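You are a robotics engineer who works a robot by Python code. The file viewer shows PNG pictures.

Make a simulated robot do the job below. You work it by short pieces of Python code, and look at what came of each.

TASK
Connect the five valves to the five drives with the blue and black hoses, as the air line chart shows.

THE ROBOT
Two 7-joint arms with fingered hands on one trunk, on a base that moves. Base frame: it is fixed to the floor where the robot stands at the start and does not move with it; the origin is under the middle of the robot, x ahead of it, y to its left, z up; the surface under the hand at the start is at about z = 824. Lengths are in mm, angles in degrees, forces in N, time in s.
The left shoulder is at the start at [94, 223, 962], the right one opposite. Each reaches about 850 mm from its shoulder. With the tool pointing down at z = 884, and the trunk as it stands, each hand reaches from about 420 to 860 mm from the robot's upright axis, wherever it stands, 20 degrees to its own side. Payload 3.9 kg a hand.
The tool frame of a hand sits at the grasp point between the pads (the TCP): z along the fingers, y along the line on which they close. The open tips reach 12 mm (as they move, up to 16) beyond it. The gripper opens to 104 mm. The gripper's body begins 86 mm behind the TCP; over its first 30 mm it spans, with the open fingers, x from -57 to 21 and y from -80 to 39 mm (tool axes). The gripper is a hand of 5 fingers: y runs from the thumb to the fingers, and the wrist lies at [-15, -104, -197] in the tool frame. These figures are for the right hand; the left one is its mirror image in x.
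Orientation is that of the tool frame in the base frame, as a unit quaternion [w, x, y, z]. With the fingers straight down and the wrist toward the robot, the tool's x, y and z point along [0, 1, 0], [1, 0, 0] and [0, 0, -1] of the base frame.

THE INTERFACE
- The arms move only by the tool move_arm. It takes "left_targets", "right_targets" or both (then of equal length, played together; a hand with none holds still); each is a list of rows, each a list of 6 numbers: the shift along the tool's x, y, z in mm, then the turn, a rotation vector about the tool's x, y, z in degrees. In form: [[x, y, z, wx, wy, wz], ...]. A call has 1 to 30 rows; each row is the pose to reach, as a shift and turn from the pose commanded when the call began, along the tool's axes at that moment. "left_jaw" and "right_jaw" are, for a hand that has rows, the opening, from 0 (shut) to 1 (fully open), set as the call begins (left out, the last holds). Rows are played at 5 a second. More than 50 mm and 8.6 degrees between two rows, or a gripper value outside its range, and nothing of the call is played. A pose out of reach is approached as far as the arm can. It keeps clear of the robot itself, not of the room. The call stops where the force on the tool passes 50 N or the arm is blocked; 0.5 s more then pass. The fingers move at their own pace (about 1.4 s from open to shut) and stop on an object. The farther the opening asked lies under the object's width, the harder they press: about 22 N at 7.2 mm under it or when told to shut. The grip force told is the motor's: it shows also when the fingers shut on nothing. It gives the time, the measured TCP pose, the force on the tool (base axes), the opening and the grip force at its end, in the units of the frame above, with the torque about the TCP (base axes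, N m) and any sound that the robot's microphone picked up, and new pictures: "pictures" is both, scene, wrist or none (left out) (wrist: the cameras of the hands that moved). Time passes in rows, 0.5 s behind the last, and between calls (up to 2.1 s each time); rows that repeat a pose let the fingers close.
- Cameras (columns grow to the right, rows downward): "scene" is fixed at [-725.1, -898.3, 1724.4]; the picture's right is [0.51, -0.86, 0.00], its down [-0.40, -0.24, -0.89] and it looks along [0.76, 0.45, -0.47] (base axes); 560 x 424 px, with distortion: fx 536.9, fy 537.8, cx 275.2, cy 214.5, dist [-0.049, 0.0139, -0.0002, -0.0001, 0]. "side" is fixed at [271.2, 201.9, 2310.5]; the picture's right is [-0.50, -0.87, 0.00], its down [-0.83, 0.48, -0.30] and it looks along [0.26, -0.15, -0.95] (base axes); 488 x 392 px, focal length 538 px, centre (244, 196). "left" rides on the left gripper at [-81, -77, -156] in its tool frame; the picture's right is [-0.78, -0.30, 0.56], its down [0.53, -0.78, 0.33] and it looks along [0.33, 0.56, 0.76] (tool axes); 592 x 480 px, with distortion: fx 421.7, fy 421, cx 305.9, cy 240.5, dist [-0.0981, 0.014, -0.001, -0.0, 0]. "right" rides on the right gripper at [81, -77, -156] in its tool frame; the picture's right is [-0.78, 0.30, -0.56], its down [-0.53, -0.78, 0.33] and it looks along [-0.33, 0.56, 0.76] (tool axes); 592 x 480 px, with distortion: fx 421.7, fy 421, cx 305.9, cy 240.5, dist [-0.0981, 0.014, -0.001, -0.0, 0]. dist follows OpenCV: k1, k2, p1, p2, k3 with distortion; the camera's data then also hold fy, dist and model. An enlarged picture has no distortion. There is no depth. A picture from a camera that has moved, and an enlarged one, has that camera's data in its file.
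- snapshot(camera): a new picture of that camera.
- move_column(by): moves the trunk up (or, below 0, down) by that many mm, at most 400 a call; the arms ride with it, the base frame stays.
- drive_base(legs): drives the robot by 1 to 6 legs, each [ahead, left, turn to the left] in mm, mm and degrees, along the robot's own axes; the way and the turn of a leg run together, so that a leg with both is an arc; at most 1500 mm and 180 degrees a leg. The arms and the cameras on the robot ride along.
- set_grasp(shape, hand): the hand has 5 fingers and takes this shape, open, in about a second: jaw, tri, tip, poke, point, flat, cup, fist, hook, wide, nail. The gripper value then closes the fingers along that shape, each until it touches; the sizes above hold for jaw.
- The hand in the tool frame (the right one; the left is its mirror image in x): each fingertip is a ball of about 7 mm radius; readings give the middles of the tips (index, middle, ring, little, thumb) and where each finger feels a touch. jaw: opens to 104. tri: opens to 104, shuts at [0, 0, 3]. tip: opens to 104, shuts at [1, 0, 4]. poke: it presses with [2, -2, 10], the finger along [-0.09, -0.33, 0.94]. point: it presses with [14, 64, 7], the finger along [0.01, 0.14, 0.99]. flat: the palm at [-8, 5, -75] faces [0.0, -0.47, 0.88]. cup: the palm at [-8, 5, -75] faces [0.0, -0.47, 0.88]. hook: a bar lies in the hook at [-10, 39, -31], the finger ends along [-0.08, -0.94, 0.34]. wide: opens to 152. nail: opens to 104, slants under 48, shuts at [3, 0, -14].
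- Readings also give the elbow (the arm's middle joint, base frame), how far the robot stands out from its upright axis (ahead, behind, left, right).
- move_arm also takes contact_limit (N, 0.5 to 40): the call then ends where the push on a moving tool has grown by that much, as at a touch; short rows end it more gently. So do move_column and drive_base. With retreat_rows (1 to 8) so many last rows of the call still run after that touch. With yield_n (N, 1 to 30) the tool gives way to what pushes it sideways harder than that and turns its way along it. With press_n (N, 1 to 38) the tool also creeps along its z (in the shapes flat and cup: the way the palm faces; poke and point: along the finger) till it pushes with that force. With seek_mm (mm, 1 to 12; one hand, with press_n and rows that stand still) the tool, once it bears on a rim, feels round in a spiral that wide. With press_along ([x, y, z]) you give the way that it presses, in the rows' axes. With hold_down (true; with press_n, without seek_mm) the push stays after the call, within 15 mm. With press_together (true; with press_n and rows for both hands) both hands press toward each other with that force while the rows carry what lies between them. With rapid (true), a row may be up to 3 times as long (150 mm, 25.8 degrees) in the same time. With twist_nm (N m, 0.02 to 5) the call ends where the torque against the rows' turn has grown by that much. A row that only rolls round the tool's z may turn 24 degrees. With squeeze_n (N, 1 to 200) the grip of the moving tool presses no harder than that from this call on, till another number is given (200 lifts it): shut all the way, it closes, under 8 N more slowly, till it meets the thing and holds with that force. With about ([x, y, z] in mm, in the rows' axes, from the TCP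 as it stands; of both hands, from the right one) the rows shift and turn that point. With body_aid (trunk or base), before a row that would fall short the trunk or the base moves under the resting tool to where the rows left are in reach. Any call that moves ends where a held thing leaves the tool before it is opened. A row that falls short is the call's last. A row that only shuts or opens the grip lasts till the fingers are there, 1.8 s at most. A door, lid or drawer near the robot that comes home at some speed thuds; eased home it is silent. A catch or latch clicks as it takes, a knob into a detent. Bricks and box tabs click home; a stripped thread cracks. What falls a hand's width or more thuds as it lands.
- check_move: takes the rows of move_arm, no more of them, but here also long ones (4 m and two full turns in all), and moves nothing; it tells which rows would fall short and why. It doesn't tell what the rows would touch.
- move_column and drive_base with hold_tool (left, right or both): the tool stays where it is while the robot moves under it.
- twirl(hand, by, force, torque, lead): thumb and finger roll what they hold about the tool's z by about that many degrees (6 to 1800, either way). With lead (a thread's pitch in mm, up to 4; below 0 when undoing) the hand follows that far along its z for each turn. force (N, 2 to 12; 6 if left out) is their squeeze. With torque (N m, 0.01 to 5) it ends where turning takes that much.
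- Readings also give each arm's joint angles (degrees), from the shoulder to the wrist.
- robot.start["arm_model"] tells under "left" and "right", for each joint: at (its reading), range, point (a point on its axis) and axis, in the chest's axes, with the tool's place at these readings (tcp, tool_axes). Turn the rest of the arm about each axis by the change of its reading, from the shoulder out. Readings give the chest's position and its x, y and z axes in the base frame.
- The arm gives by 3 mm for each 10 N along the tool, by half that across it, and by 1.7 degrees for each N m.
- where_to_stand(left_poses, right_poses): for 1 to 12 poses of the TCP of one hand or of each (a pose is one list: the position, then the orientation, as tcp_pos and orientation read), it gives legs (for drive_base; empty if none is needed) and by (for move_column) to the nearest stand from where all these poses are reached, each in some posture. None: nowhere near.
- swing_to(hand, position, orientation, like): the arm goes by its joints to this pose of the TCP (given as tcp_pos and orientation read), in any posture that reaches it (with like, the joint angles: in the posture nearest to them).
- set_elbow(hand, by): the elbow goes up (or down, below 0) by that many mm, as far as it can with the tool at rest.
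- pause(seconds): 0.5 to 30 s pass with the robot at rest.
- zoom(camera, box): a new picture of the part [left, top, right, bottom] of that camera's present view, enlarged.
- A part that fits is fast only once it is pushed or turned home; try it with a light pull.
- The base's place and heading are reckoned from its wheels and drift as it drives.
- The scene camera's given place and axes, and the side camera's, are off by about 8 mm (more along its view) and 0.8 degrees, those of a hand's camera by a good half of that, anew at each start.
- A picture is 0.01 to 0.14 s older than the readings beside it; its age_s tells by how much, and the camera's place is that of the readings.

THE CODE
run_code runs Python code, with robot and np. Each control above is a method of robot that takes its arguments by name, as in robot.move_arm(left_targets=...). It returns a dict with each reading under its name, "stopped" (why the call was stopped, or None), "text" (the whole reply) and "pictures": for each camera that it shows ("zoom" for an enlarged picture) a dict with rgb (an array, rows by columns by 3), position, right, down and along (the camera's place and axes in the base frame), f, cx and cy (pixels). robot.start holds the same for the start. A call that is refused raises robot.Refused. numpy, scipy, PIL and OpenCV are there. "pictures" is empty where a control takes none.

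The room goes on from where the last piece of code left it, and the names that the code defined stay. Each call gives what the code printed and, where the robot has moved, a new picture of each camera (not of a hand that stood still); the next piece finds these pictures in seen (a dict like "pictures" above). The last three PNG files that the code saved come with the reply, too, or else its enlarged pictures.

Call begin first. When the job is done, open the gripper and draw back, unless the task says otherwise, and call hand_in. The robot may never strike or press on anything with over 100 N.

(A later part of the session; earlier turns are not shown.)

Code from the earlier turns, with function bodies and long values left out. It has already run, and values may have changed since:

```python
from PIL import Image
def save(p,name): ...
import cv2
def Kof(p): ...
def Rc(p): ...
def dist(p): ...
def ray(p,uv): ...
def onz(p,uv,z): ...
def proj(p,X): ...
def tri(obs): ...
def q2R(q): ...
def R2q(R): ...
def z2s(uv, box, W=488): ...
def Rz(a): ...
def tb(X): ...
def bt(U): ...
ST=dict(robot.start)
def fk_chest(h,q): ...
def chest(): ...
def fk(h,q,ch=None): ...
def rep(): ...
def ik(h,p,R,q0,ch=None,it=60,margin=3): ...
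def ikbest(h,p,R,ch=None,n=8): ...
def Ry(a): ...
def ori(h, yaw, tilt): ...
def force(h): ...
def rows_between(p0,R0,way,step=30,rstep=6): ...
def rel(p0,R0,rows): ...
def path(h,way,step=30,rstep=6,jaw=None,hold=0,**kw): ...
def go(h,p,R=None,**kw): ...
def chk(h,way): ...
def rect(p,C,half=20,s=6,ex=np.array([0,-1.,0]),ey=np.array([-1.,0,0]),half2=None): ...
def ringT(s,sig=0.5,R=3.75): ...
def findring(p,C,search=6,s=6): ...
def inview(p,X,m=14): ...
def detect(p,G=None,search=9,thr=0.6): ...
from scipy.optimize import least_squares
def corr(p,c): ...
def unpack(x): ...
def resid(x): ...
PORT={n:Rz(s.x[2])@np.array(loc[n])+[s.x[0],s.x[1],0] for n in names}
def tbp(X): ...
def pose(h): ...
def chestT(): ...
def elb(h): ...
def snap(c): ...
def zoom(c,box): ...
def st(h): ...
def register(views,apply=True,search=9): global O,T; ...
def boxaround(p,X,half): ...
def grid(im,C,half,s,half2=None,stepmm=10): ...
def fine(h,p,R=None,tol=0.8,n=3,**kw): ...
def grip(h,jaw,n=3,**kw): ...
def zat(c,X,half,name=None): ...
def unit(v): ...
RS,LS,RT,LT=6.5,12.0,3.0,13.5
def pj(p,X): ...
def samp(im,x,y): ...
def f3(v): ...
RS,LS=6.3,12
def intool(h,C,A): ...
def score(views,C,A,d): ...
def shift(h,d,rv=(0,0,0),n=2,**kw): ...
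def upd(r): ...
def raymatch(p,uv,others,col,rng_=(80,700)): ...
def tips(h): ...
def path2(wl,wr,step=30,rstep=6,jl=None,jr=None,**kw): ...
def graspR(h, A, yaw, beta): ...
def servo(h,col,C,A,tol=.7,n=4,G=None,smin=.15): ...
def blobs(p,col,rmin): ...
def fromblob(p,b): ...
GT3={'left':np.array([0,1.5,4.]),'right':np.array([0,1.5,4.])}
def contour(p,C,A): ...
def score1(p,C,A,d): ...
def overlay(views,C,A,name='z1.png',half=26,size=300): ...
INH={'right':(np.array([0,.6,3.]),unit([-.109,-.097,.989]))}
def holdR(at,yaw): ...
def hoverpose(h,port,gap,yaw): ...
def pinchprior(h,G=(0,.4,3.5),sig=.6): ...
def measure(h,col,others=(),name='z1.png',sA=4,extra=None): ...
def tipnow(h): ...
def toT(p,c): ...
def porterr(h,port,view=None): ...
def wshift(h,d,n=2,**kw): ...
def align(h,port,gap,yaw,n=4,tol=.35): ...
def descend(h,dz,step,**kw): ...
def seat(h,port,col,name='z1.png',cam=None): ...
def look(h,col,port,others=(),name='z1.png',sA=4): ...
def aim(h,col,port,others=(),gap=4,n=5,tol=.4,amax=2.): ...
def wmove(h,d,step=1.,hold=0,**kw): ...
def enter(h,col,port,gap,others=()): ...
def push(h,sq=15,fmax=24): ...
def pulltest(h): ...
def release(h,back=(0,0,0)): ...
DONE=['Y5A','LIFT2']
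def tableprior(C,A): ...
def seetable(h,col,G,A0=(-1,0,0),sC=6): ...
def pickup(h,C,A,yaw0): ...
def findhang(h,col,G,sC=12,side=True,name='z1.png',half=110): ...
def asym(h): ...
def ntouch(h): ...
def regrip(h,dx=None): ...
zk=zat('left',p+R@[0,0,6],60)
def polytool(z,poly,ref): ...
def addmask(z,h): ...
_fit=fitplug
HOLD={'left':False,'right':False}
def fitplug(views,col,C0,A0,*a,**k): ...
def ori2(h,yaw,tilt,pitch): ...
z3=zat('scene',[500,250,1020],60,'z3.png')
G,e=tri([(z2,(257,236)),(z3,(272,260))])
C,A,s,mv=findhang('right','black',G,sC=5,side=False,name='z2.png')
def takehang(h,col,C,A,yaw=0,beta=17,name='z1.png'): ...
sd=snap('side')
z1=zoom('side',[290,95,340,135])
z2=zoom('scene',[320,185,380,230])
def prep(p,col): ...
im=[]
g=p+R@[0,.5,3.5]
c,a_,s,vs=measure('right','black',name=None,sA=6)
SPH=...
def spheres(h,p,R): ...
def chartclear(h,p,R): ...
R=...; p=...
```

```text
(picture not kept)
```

```python
def chartclear(h,p,R):
    S,r=spheres(h,p,R);n=unit([-260,0,147.])
    d1=(S-[799,0,955])@n;d2=np.hypot(S[:,0]-797,np.maximum(0,np.abs(S[:,2]-944)-10))
    return (np.where(S[:,2]>950,np.minimum(d1,d2),d2)-r).min()
p,R=hoverpose('left','Y5B',70,-25);print(chartclear('left',p-[0,0,84],R))
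Rr=ori('right',0,50)
wl=[(np.array([600,230,1230.]),ori2('left',-10,10,10)),(p+[-20,20,60],R),(p,R)]
wr=[(np.array([520,40,1060.]),ori('right',0,35)),(np.array([590,-40,1080.]),Rr),(np.array([600,-40,1070.]),Rr)]
path2(wl,wr,step=15,rstep=4);st('left');st('right');tips('left');tips('right')
d,a,s=look('left','black','Y5B',['right'],sA=6);zat('scene',[660,50,980],70,'z2.png');
```

```text
19.872002391565296
left [722.  103.7 975.7] F [-0.3 -0.1 -0.3] open 4.2 grip 6.9 q [77.3, 10.3, -64.6, 52.7, 67.2, -51.4, 15.4] elb [ 373.4  382.  1109.9]
right [ 600.3  -39.6 1066.8] F [-0.3  0.3  0.4] open 0.2 grip 6.7 q [107.2, 57.5, -110.9, 98.0, 112.5, -23.1, 45.7] elb [ 247.2 -369.5 1230.7]
left open 4.2 grip 6.9 [[-9.0, 6.3, 4.4], [9.5, 8.1, 3.8], [-0.1, -10.2, 3.2]] [[-5.5, 3.7, 3.6], [5.3, 4.0, 4.8], None, None, [0.5, -3.0, 2.6]]
right open 0.2 grip 6.7 [[10.0, 8.0, 4.3], [-8.9, 6.8, 3.3], [0.6, -10.2, 2.9]] [[6.2, 5.0, 3.9], [-3.8, 4.1, 7.1], None, None, [0.4, -4.7, 3.9]]
  look Y5B ct [-1.5  1.7 -0.3] at [0.192, -0.022, 0.981] | d [-4.25, 6.17, -72.07] ang 7.4 sc [0.31, 0.24] rings [1, 2]
at 522 s; pictures: scene, right, left, side, z1.png, z2.png
```

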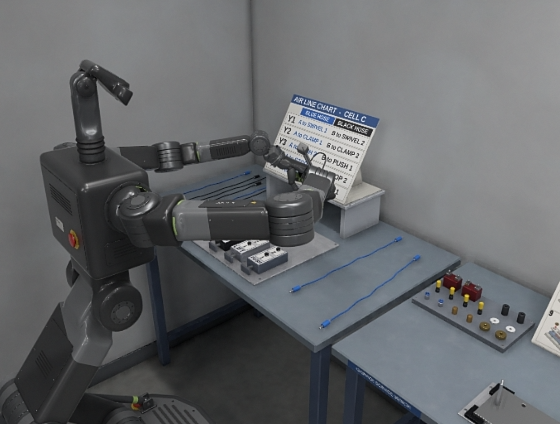

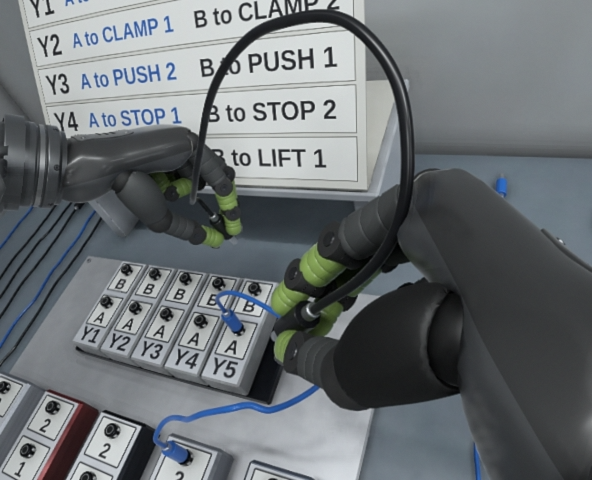

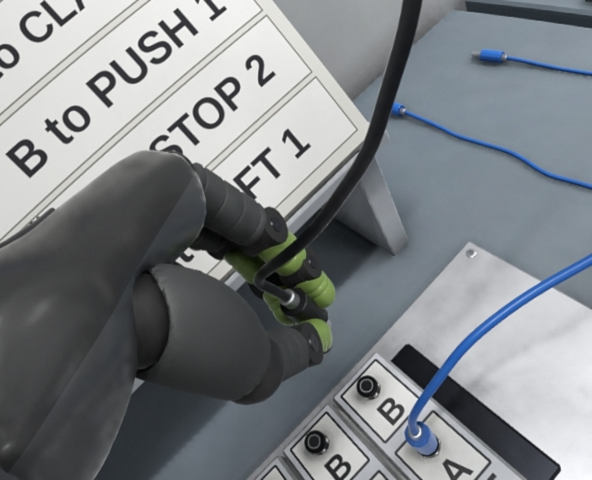

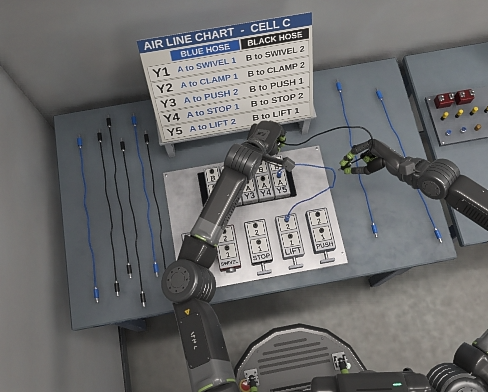

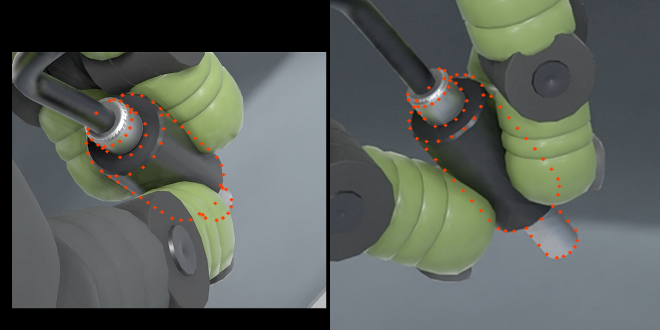

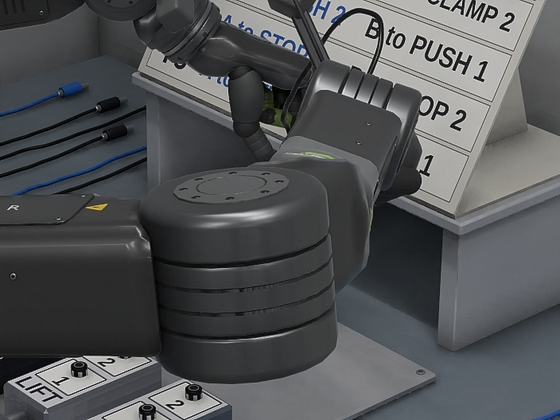

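```python
def porterr(h,port,view=None,extra=()):
    v=view or snap(h);obs=[]
    G={n:PORT[n] for n in PORT if n not in DONE}
    for q,sig,thr in [(v,.2,.62)]+[(z,.5,.66) for z in extra]:
        d=detect(q,G,5,thr)
        for n,x in d.items():
            if np.linalg.norm(x[0]-PORT[n])<4.5: obs.append((q,n,x[1],1/(sig*(1+np.linalg.norm(PORT[n]-PORT[port])/100))))
    if not obs: return np.zeros(3),0
    s=least_squares(lambda e:np.r_[np.concatenate([(proj(q,PORT[n]+e)[0]-uv)*w for q,n,uv,w in obs]),e/1.0],np.zeros(3),loss='soft_l1')
    return s.x,len(obs)
def look(h,col,port,others=(),name='z1.png',sA=4):
    p,R=pose(h);ct,at=INH[h];vs=[];ks=[];es=[]
    for c in (h,)+tuple(others):
        full=snap(c);Cr=p+R@ct;A=R@at
        z=zoom(c,boxaround(full,Cr+12*A,62 if c==h else 50))
        e,k=porterr(c,port,full,[z]) if c in('left','right') else (np.zeros(3),-1)
        if c==h: eh=e;C=Cr-eh
        z['position']=z['position']-e;vs.append(z);ks.append(k);es.append(e.round(1).tolist())
    g=p-eh+R@np.array([0,1.,3.5])
    def pr(C,A):
        e=C-g;e=e-(e*A).sum(1,keepdims=True)*A
        return .01*(e*e).sum(1)/.8**2
    c,a,s=fitplug(vs,col,C,A,2,sA,prior=pr,soff=.35 if min(ks)>=2 else .8)
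    ct,at=R.T@(c-p+eh),R.T@a;tip=c+a*(LS+LT);d=PORT[port]-tip
    print('  look',port,'ct',ct,'at',f3(at),'| d',np.round(d,2).tolist(),'ang',round(np.degrees(np.arccos(-a[2])),1),'sc',[v['sc'] for v in vs],'rings',ks)
    if s>.15: INH[h]=(ct,at)
    if name: overlay(vs,c,a,name,28,330)
    return d,a,s
p,R=hoverpose('left','Y5B',14,-25);pr_,Rr=pose('right')
path2([(p,R)],[(pr_+[15,10,-50],Rr)],step=10,rstep=3)
ok,gap=aim('left','black','Y5B',['right']);print(ok,gap)
```

```text
look Y5B ct [-1.2  2.   0.2] at [0.195, -0.029, 0.98] | d [1.0, -1.45, -12.62] ang 0.3 sc [0.36, 0.21] rings [2, 8]
  look Y5B ct [-1.5  1.7 -0.2] at [0.199, -0.019, 0.98] | d [-0.03, -0.31, -3.84] ang 0.3 sc [0.33, 0.25] rings [0, 4]
True 3.843196209065809
at 525 s; pictures: scene, right, left, side, z1.png
```

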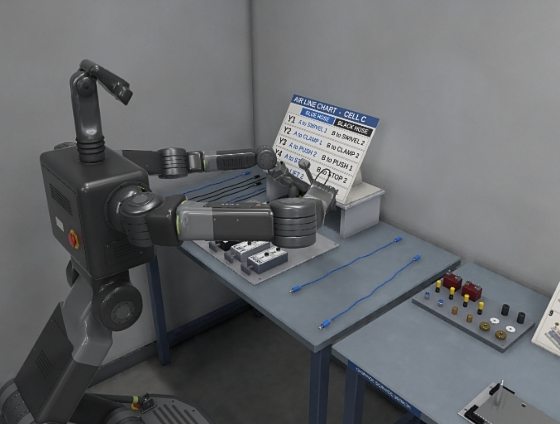

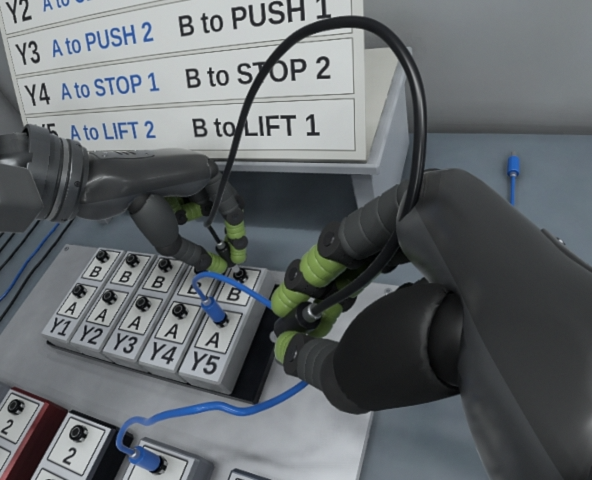

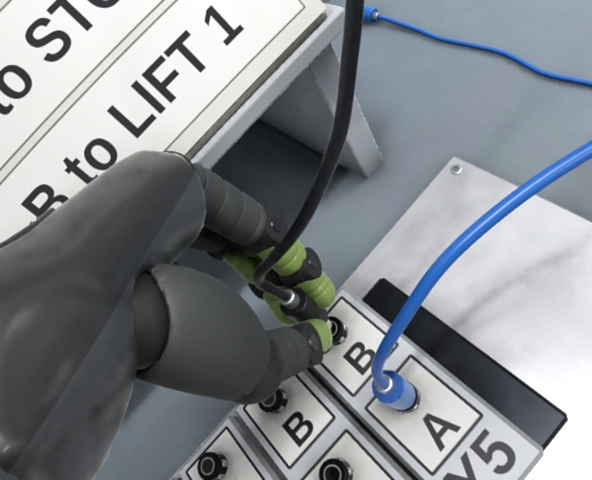

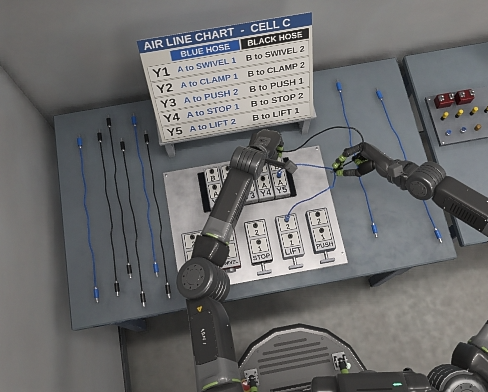

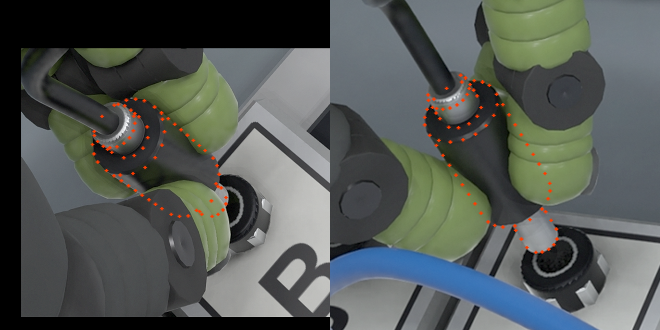

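```python
def enter(h,col,port,gap,others=(),tries=4):
    for k in range(tries):
        z0=pose(h)[0][2];r=wmove(h,[0,0,-(gap+5.5)],1,contact_limit=3.5);F=force(h)
        print('  enter: went',round(z0-pose(h)[0][2]-gap,1),'F',F,'stop' if r['stopped'] else '')
        d,a,s=look(h,col,port,others)
        if d[2]>2.3 and np.hypot(*d[:2])<2.5: return True
        if k==tries-1: break
        c=np.clip(d[:2]*1.2+.3*np.clip(F[:2],-1.5,1.5),-2,2)
        wmove(h,[0,0,3],3);wmove(h,[c[0],c[1],0],2,hold=1);gap=2
    return False
def insert(h,col,port,gap,others):
    if not enter(h,col,port,gap,others): return False
    if not push(h): return False
    DONE.append(port);return pulltest(h)
ok=insert('left','black','Y5B',gap,['right']);print(ok);tips('right')
```

```text
enter: went 4.8 F [-0.   0.9  1.9] 
  look Y5B ct [-1.5  1.8 -0.3] at [0.251, -0.034, 0.967] | d [-1.96, -0.91, 4.6] ang 3.4 sc [0.34, 0.25] rings [0, 5]
   push 8 went 3.6 F [0.5 2.2 6.2] grip 15.1 3.9 [] 
   push 12 went 4.7 F [-1.3  1.9  9.5] grip 15.1 4.1 [] 
   push 15 went 7.5 F [-0.   2.2 13.4] grip 15.4 4.2 [] 
   push 18 went 10.6 F [-1.2  1.5 13.6] grip 15.0 4.2 ['heard: snap'] 
   pull -3.4 rose 0.3 []
True
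right open 0.3 grip 6.6 [[9.1, 8.0, 4.9], [-8.7, 7.7, 4.1], [-0.5, -11.3, 2.8]] [[6.1, 5.3, 3.9], [-3.5, 3.7, 5.9], None, None, [0.3, -5.2, 4.1]]
at 535 s; pictures: scene, left, side, z1.png
```

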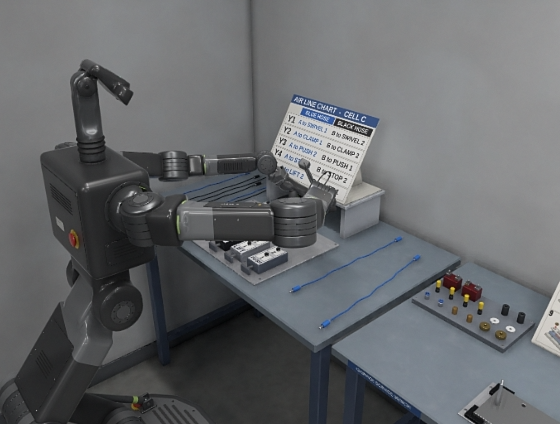

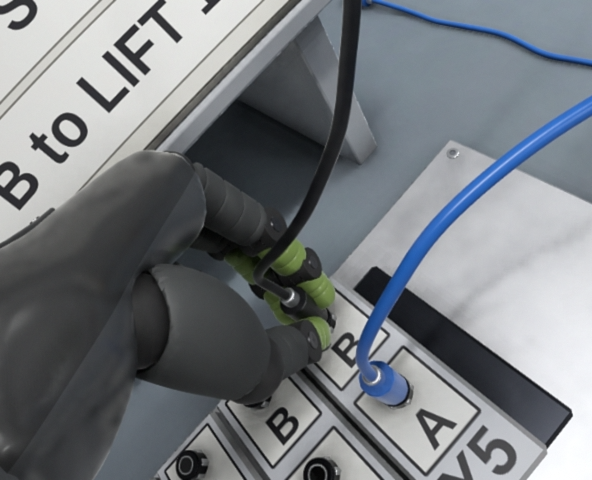

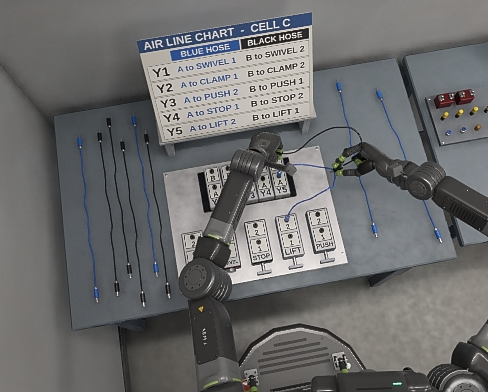

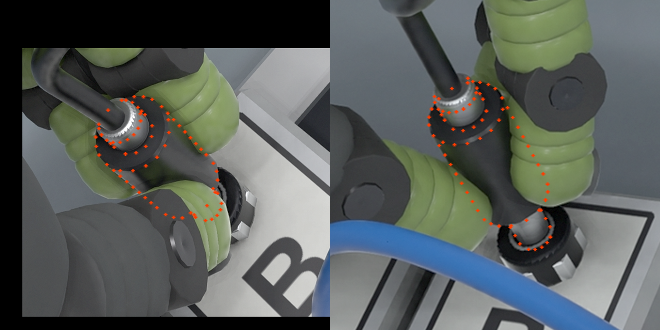

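```python
def release(h,du=0):
    grip(h,.2,n=3);HOLD[h]=False;p,R=pose(h);s=-R[:,0]*(1 if h=='right' else -1);s[2]=0;s=unit(s)
    w2=p+s*55+[du,0,55]
    if p[0]>700: w2[0]=min(w2[0],p[0]-5)
    path(h,[(p+s*20+[0,0,10],R),(w2,R)],step=8,contact_limit=8)
release('left')
p,R=hoverpose('right','LIFT1',60,-15)
wl=[(np.array([600,250,1040.]),ori('left',-10,35)),(np.array([520,250,1000.]),ori('left',0,52))]
wr=[(np.array([540,20,1040.]),ori('right',-5,25)),(p,R)]
path2(wl,wr,step=15,rstep=4,jl=.3);st('left');st('right');tips('right')
d,a,s=look('right','black','LIFT1',['left'],sA=6,name=None)
p,R=hoverpose('right','LIFT1',14,-15);go('right',p,R,step=10,rstep=3)
ok,gap=aim('right','black','LIFT1',['left']);print(ok,gap)
```

```text
left [ 521.7  250.4 1001.7] F [-0.3 -0.3  0.3] open 30.7 grip 0.1 q [47.7, 60.0, -49.2, 115.5, 72.3, -38.7, 64.4] elb [ 196.3  617.5 1069.7]
right [499.  106.9 958. ] F [ 0.7  0.5 -1. ] open 1.4 grip 7.6 q [111.2, 17.6, -120.0, 119.1, 47.5, -73.0, 134.4] elb [ 366.3 -187.  1280.6]
right open 1.4 grip 7.6 [[9.1, 8.0, 4.9], [-8.7, 7.7, 4.1], [-0.4, -11.1, 3.2]] [[6.0, 5.0, 4.3], [-4.3, 4.2, 5.5], None, None, [-0.3, -5.0, 3.3]]
  look LIFT1 ct [0.5 0.8 3.4] at [-0.161, -0.063, 0.985] | d [-4.16, -0.11, -58.95] ang 5.7 sc [0.37, 0.4] rings [11, 5]
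off target right 3.3 0.2 [494.1 110.6 914.9]
  look LIFT1 ct [0.3 1.2 3.7] at [-0.151, -0.076, 0.986] | d [2.88, -0.39, -14.25] ang 0.8 sc [0.39, 0.29] rings [8, 6]
  look LIFT1 ct [0.9 0.8 2.6] at [-0.149, -0.068, 0.987] | d [-0.21, -0.23, -5.34] ang 0.6 sc [0.36, 0.29] rings [7, 5]
True 5.343063739632726
at 549 s; pictures: scene, right, left, side, z1.png
```

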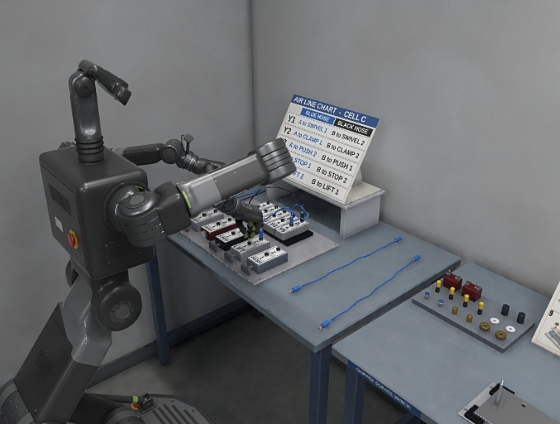

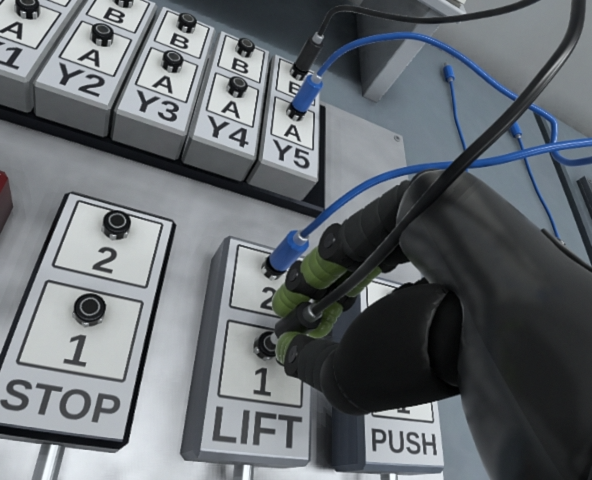

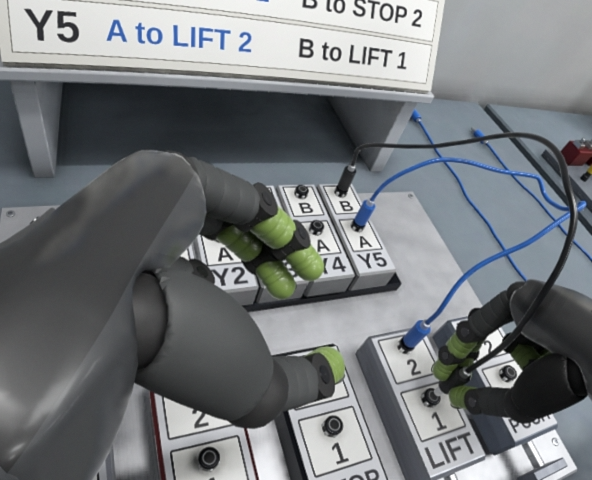

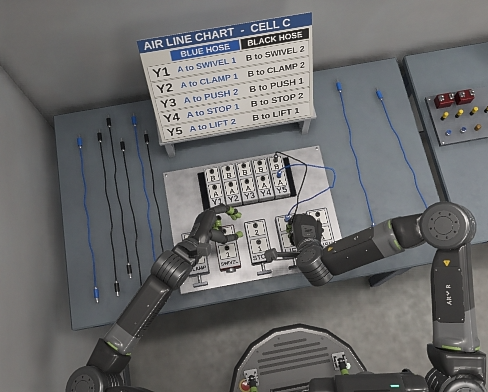

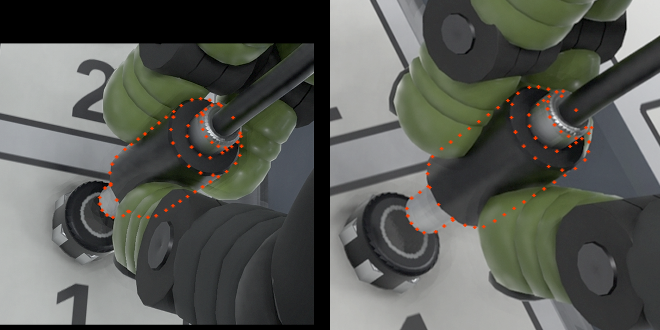

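```python
ok=insert('right','black','LIFT1',gap,['left']);print(ok)
if ok:
    release('right',du=-45)
    go('right',[420,0,1040],ori('right',10,15),contact_limit=8)
    seat('left','LIFT1','black','z1.png');zat('side',[600,100,900],70,'z2.png')
```

```text
enter: went 3.5 F [-0.6 -0.3  0.6] stop
  look LIFT1 ct [0.5 0.9 3.2] at [-0.19, -0.083, 0.978] | d [-0.28, 0.9, 4.21] ang 1.9 sc [0.33, 0.26] rings [6, 4]
   push 8 went 5.0 F [-0.6 -2.7  4.1] grip 15.1 1.2 [] 
   push 12 went 7.8 F [-0.5 -1.  10.3] grip 15.4 1.3 [] 
   push 15 went 8.3 F [-1.4 -2.5 10.8] grip 14.9 1.4 [] 
   push 18 went 11.5 F [-1.2  0.2 10. ] grip 14.8 1.4 ['heard: snap'] 
   pull -4.2 rose 0.4 []
True
  seat LIFT1 gap -1.08 tilt [0.004, 0.063, -0.998] score 0.33 rings 6
at 570 s; pictures: scene, right, side, z1.png, z2.png
```

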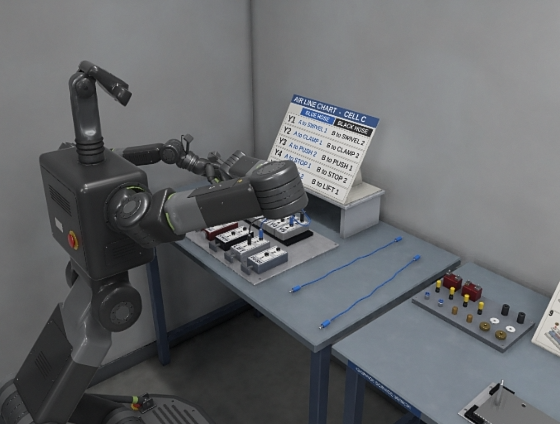

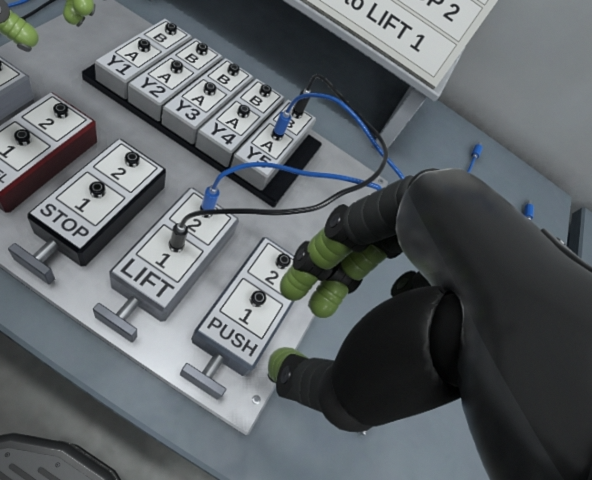

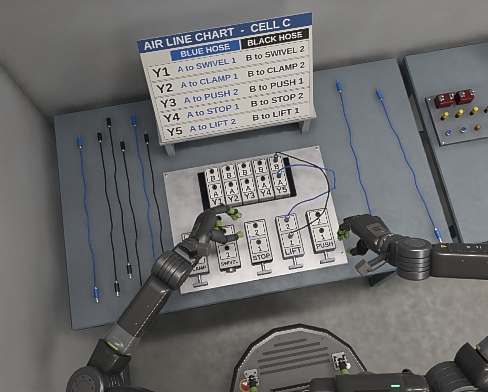

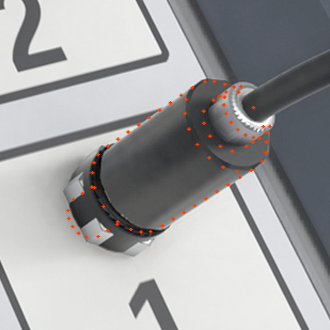

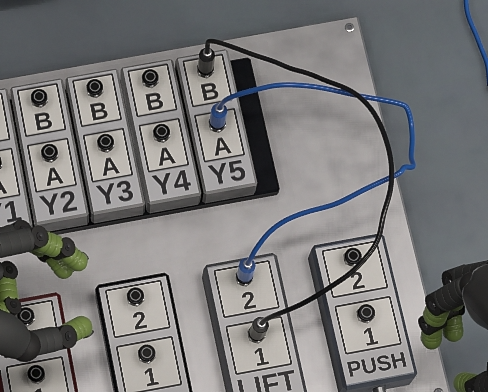

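```python
def wallclear(h,p,R):
    S,r=spheres(h,np.array(p,float),R);return 750-(S[:,1]+r).max()
def liftway(h,C):
    s=1 if h=='right' else -1;u,v=C[:2]
    vm=min(v,430) if h=='left' else max(v,-200)
    return [(np.array([u+40,v+s*8,950.]),ori(h,s*78,22)),(np.array([580,vm+s*10,1080.]),ori(h,s*45,48)),(np.array([600,vm+s*40,1250.]),ori(h,s*15,78)),(np.array([570,vm+s*90,1400.]),ori(h,0,90))]
def upR(h,pitch=40):
    s=1 if h=='right' else -1;z=np.array([np.cos(np.radians(pitch)),0,np.sin(np.radians(pitch))]);idx=np.array([z[2],0,-z[0]]);x=s*idx
    return np.stack([x,np.cross(z,x),z],1)
go('right',[480,-60,1080],ori('right',0,17))
go('left',[480,400,1000],ori('left',-30,10))
upd(robot.set_grasp(shape='tip',hand='left'))
G=np.array([421,463,828.])
print(wallclear('left',[G[0]+35,G[1]+10,900],ori('left',-75,0)),[round(wallclear('left',*w)) for w in liftway('left',G)])
go('left',[G[0]+35,G[1]+10,900],ori('left',-75,0),jaw=.28);st('left')
C,A,s=seetable('left','black',G)
for pt in(20,40): print(chk('right',[([520,100,1200],ori2('right',0,0,50)),([520,110,1350],ori2('right',0,-20,90)),([520,130,1440],upR('right',pt))])[:200].split('\n')[0])
```

```text
117.66142838939913 [120, 91, 89, 158]
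left [457.5 473.2 899.5] F [-0.1 -1.5 -0.5] open 29.2 grip 0.0 q [48.1, 72.7, -50.1, 94.2, 111.1, -70.1, -64.2] elb [ 151.3  646.1 1111.1]
  table plug [422.2 464.3 827.5] [-1.0, -0.009, -0.005] 0.45
every row is in reach
every row is in reach
at 578 s; pictures: scene, right, left, side, z1.png
```

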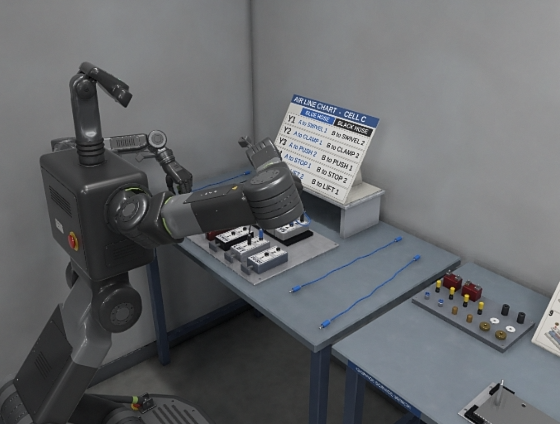

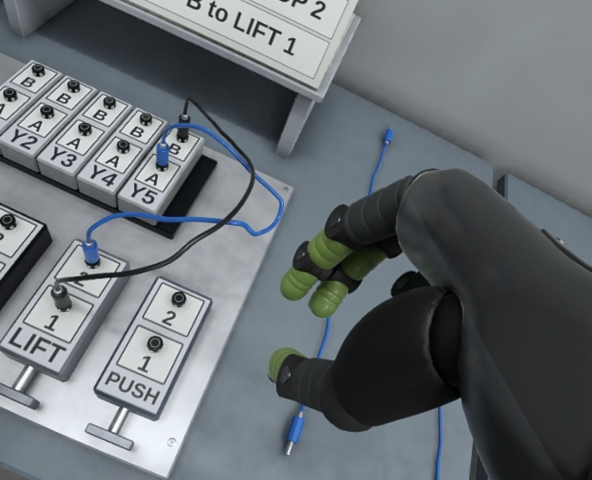

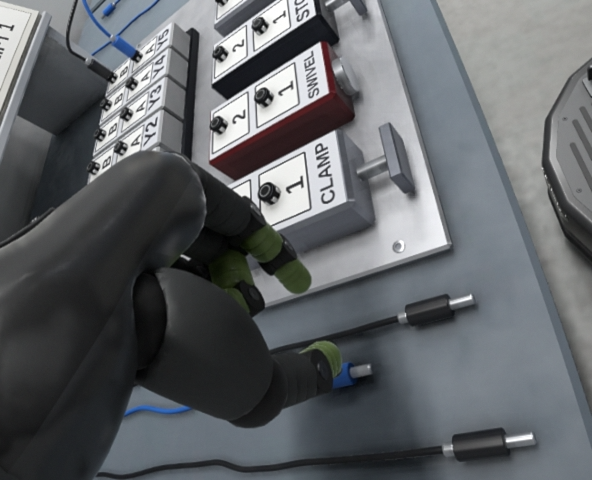

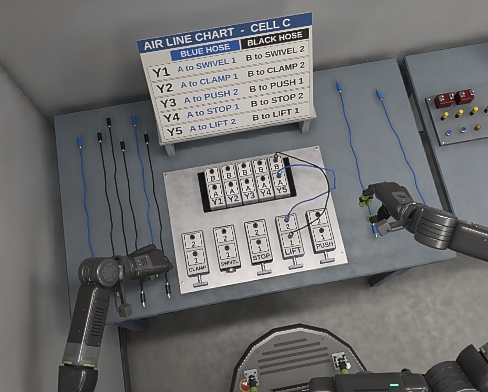

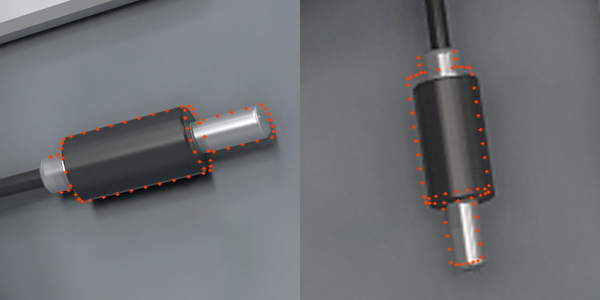

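```python
OTH={'left':'right','right':'left'}
def lift(h,C,col,hang,wait=3.5):
    q=OTH[h];s=1 if q=='right' else -1
    assert ST[h+'_opening']>5 and ntouch(h)>=2
    grip(h,0,n=1,squeeze_n=3)
    w=liftway(h,C);path(h,w[:2],step=22,rstep=5);path(h,w[2:],step=20,rstep=5);tips(h)
    W={h:[(np.array(hang,float),ori(h,0,90))],q:[(np.array(hang)+[-5,-s*100,-450],ori(q,0,17))]}
    path2(W['left'],W['right'],step=18,**{'jl' if q=='left' else 'jr':.3})
    upd(robot.pause(seconds=wait));tips(h);st(h)
    return findhang(q,col,pose(h)[0]+[0,-s*8,-459])
pickup('left',C,A,-90)
C,A,s,mv=lift('left',C,'black',[530,230,1475])
```

```text
touch [423.2 463.6 832.5] [-0.7 -0.4  0.1] True
left open 5.2 grip 4.7 [[-1.0, 10.3, 5.2], [8.4, -4.0, -54.5], [-0.1, -12.4, 4.0]] [[-1.5, 7.2, 6.9], None, None, None, [-0.4, -6.8, 5.9]]
left open 5.2 grip 5.4 [[-1.0, 10.3, 5.2], [8.2, -1.5, -57.1], [-0.1, -12.4, 4.0]] [[-0.8, 5.3, 6.2], None, None, None, [-0.4, -7.0, 6.3]]
left open 5.7 grip 3.3 [[-1.3, 9.5, 4.8], [8.6, -3.9, -54.2], [-0.4, -12.1, 3.2]] [[-0.6, 5.7, 5.7], None, None, None, [0.6, -6.8, 6.3]]
left open 7.2 grip 2.5 [[-1.2, 10.5, 4.1], [7.3, -3.9, -52.9], [0.0, -12.3, 2.3]] [[-0.6, 6.2, 5.6], None, None, None, [-0.3, -5.7, 5.9]]
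left [ 530.   230.3 1475.5] F [ 0.9  1.2 -0.1] open 7.2 grip 2.5 q [105.8, 49.2, -54.3, 92.4, 105.6, -45.0, 89.7] elb [ 279.2  579.8 1246.5]
  hang [ 530.9  227.4 1017.1] -> [ 529.4  226.1 1020.4] [-0.005, 0.024, -1.0] [0.47, 0.55]
at 604 s; pictures: scene, right, left, side, z1.png
```

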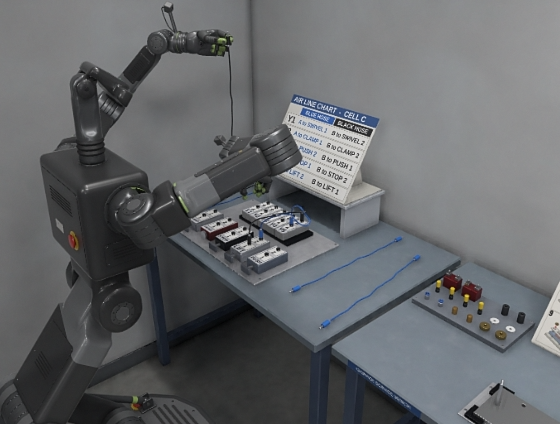

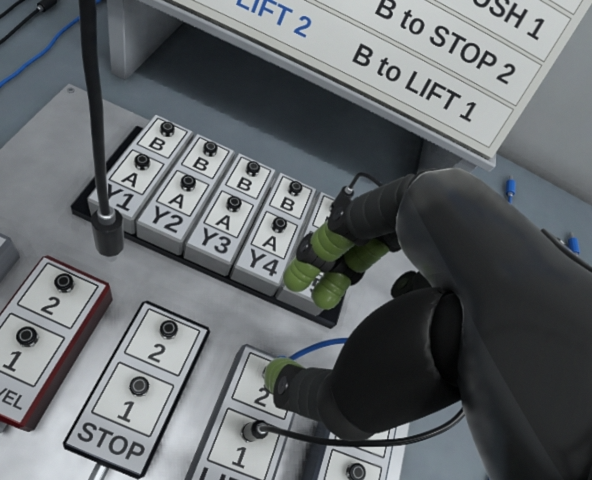

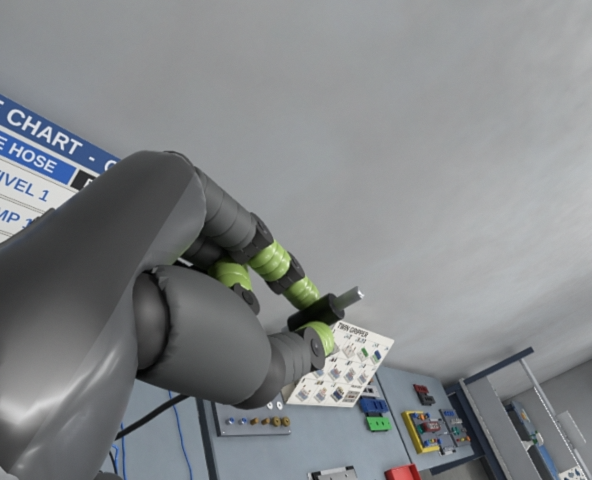

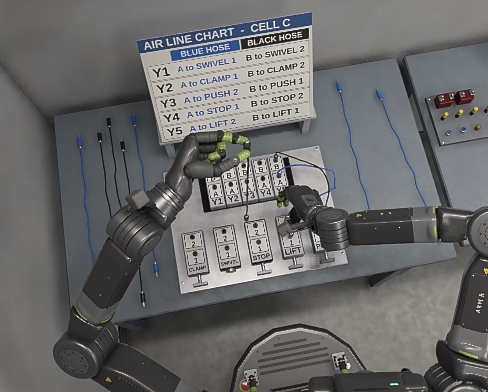

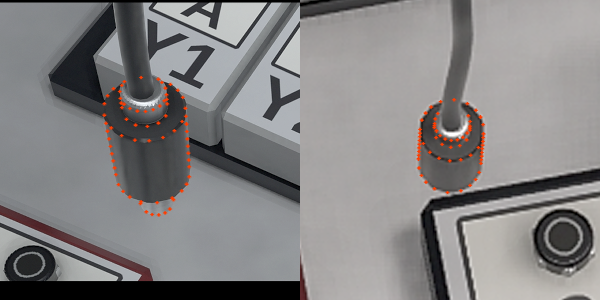

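```python
def transfer(q,v0=190,pitch=30):
    h=OTH[q];s=1 if q=='right' else -1   # q holds in tri, h lets go
    W={q:[(np.array([525,v0-s*40,1200.]),ori2(q,0,0,50)),(np.array([520,v0-s*50,1350.]),ori2(q,0,-20,90)),(np.array([520,v0,1440.]),upR(q,pitch))],
       h:[(np.array([530,v0+s*210,1410.]),ori(h,0,90)),(np.array([520,v0+s*220,1320.]),ori(h,0,90)),(np.array([510,v0+s*210,1250.]),ori(h,0,95))]}
    assert min(wallclear('left',*w) for w in W['left'])>40
    r=path2(W['left'],W['right'],step=20,rstep=7);tips(q)
    if r['stopped']: return None
    grip(h,.35,n=3,squeeze_n=7);p,R=pose(h);go(h,p+[0,s*30,0],R,step=20)
    upd(robot.set_grasp(shape='tri',hand=h))
    go(h,[500,v0+s*100,1020],ori(h,0,17),jaw=.3)
    upd(robot.pause(seconds=5));tips(q);st(q)
    return pose(q)[0]+[-25,0,-445]
ok=takehang('right','black',C,A,name='z2.png');print(ok);tips('left')
if ok:
    G=transfer('right');print(G)
    zat('scene',pose('right')[0]-[0,0,60],60,'z3.png')
    C,A,s,mv=findhang('left','black',G,sC=15,half=130,side=False)
```

```text
servo [-4.3  0.3  2.3] [-0.317, -0.013, 0.948] 0.46
  servo [-2.2  3.   4.6] [-0.32, -0.002, 0.947] 0.47
  servo [-0.2  1.2  4.4] [-0.317, -0.003, 0.948] 0.48
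right open 1.0 grip 7.2 [[9.8, 5.6, 3.9], [-9.2, 10.1, 4.2], [-0.7, -10.3, 2.1]] [[5.8, 3.7, 2.6], [-6.6, 5.3, 6.6], None, None, [0.3, -4.1, 4.2]]
  regrip -1.5
right open 4.2 grip 6.0 [[9.0, 11.7, 3.4], [-9.4, 8.7, 4.5], [-0.2, -10.0, 2.9]] [[4.8, 7.3, 3.1], [-5.3, 5.1, 7.7], None, None, [0.8, -3.8, 3.4]]
  regrip 1.0
right open 4.2 grip 6.6 [[8.5, 6.8, 3.8], [-8.8, 9.7, 3.9], [-0.4, -10.2, 2.9]] [[6.4, 4.0, 3.5], [-5.0, 5.7, 6.6], None, None, [0.0, -4.7, 2.2]]
  regrip -1.0
right open 0.4 grip 4.9 [[9.1, 7.4, 5.4], [-8.9, 8.9, 3.8], [-1.0, -10.3, 2.5]] [[5.8, 4.2, 3.1], [-5.3, 4.7, 7.0], None, None, [-0.6, -5.0, 3.3]]
  in hand [0.2 0.7 4.1] [-0.183, 0.013, 0.983] tip [-4.4  1.  29.1] [0.32]
True
left open 6.5 grip 3.0 [[-0.2, 9.9, 3.8], [7.3, -3.9, -52.9], [-0.8, -11.8, 2.5]] [[-1.2, 5.2, 6.0], None, None, None, [-0.8, -5.0, 6.4]]
right open 1.4 grip 4.8 [[10.2, 6.1, 3.8], [-8.7, 7.5, 4.4], [-1.0, -10.3, 2.5]] [[7.2, 3.9, 3.9], [-5.3, 5.0, 5.3], None, None, [-0.3, -4.5, 2.2]]
off target left 3.1 0.4 [ 498.7  287.3 1019.6]
right open 1.8 grip 4.9 [[9.3, 7.5, 4.2], [-8.7, 7.5, 4.4], [-1.0, -10.3, 2.5]] [[6.3, 5.9, 4.2], [-5.3, 4.2, 4.9], None, None, [0.3, -4.0, 3.2]]
right [ 521.5  188.7 1439.6] F [-0.  -1.2  0.1] open 1.8 grip 4.9 q [155.1, 14.9, -123.8, 113.2, -3.8, -53.0, 41.4] elb [ 216.4 -171.4 1460.1]
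[496.5 188.7 994.6]
  hang [463.8 155.9 999.3] -> [ 462.8  155.6 1000.3] [0.591, 0.477, -0.651] [0.5]
at 652 s; pictures: scene, right, left, side, z2.png, z3.png, z1.png
```

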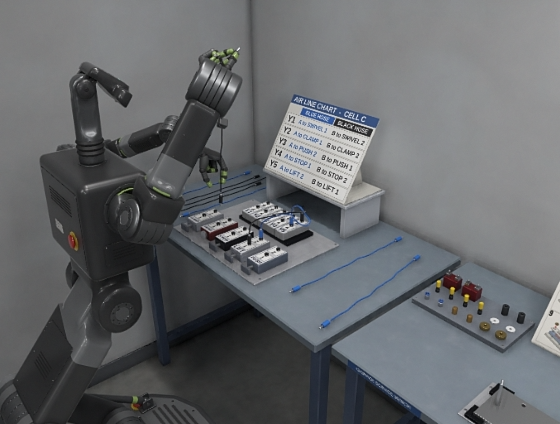

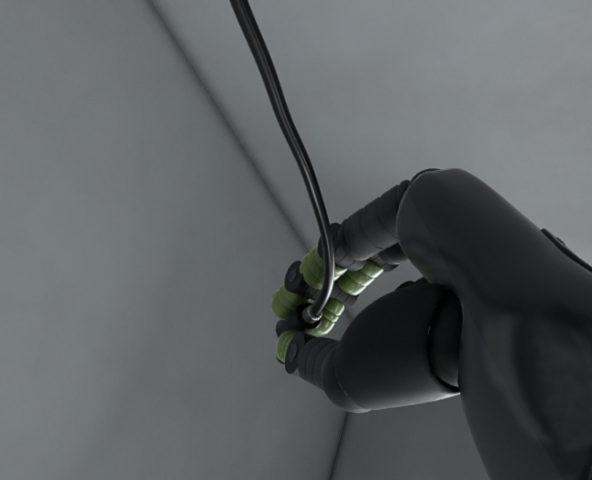

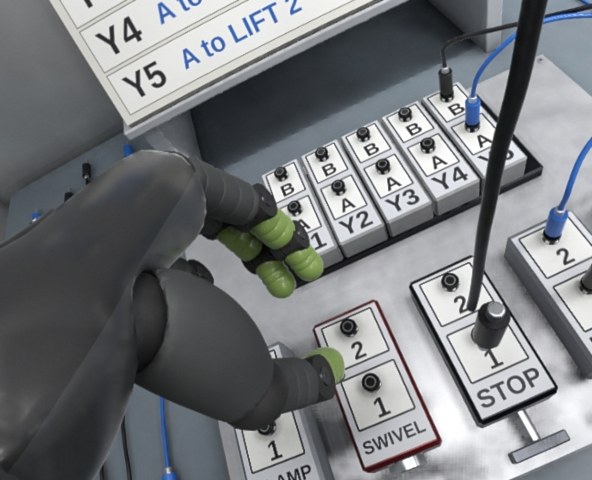

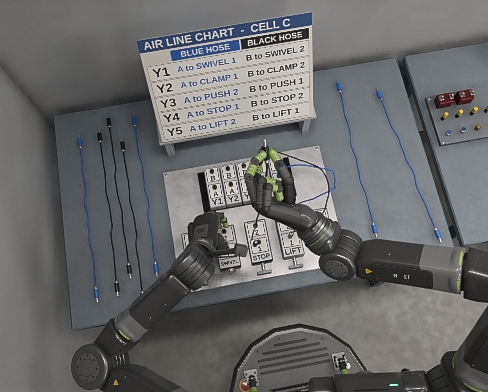

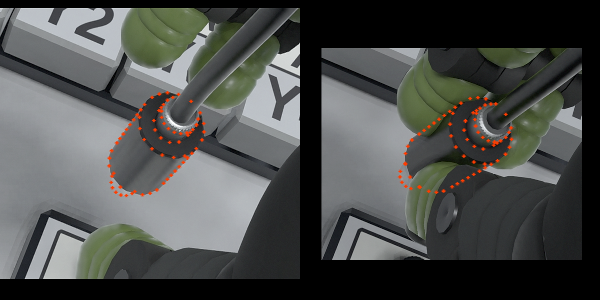

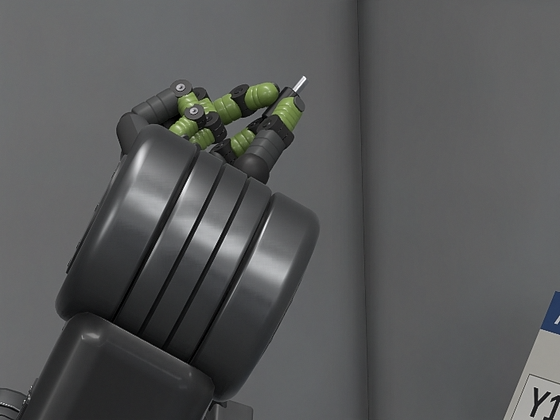

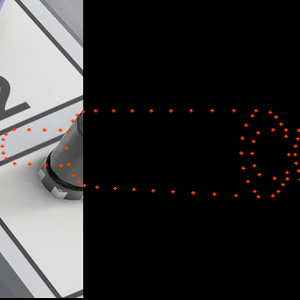

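```python
_score1=score1
def score1(p,C,A,d):
    x,y=pj(p,C);H,W=p['rgb'].shape[:2];m=9*p['f']/np.linalg.norm(C[0]-p['position'])
    return _score1(p,C,A,d)-1.0*((x<m)|(x>W-m)|(y<m)|(y>H-m))
a=snap('left');zl=zoom('left',[430,260,554,360]);z2=zat('side',[490,195,1010],42);z3=zat('scene',[490,195,1020],47)
Image.fromarray(np.hstack([cv2.resize(zl['rgb'],(480,392)),z2['rgb']])).save('z1.png');save(z3,'z2.png')
```

```text
at 657 s; pictures: z1.png, z2.png
```

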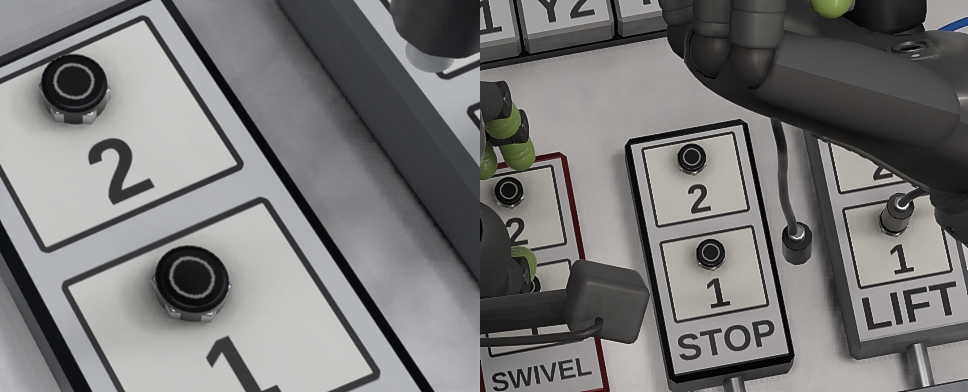

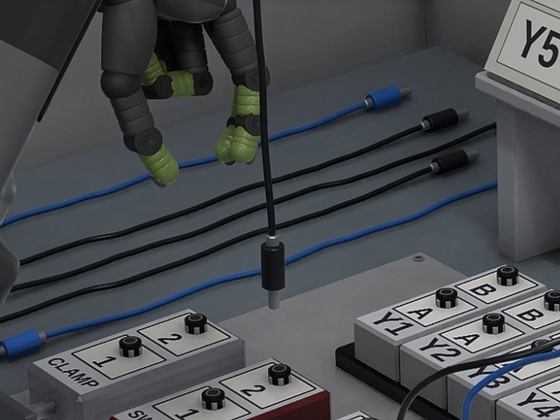

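```python
G,e=tri([(z2,(317,243)),(z3,(273,265))]);print(G,e,G-pose('right')[0])
go('left',G+[0,85,10],ori('left',0,17),jaw=.3)
C,A,s,mv=findhang('left','black',G,sC=5,name='z2.png')
if s>.25 and mv<6: print(takehang('left','black',C,A));tips('right')
```

```text
[ 465.4  167.9 1004.6] [0.08, 0.08] [ -56.1  -20.8 -435. ]
off target left 3.1 0.4 [ 465.9  255.9 1015.3]
  hang [479.1 194.4 999. ] -> [479.2 194.5 997.4] [-0.01, 0.032, -0.999] [0.62, 0.53]
  servo [1.9 3.6 5.8] [0.295, -0.015, 0.955] 0.57
  servo [0.4 2.8 6.1] [0.293, -0.021, 0.956] 0.56
left open 3.1 grip 5.2 [[-8.7, 7.4, 4.5], [9.6, 8.4, 4.1], [0.1, -12.3, 3.1]] [[-5.3, 2.3, 3.0], [6.3, 4.1, 4.5], None, None, [0.2, -5.8, 3.1]]
  in hand [-0.3  0.5  2.6] [0.211, -0.034, 0.977] tip [ 5.1 -0.4 27.5] [0.4]
True
right open 2.6 grip 4.9 [[9.1, 6.5, 4.2], [-9.1, 8.2, 4.0], [-1.4, -9.7, 3.2]] [[4.8, 3.6, 4.0], [-5.6, 4.8, 4.1], None, None, [-1.3, -4.8, 3.4]]
at 669 s; pictures: scene, left, side, z2.png, z1.png
```

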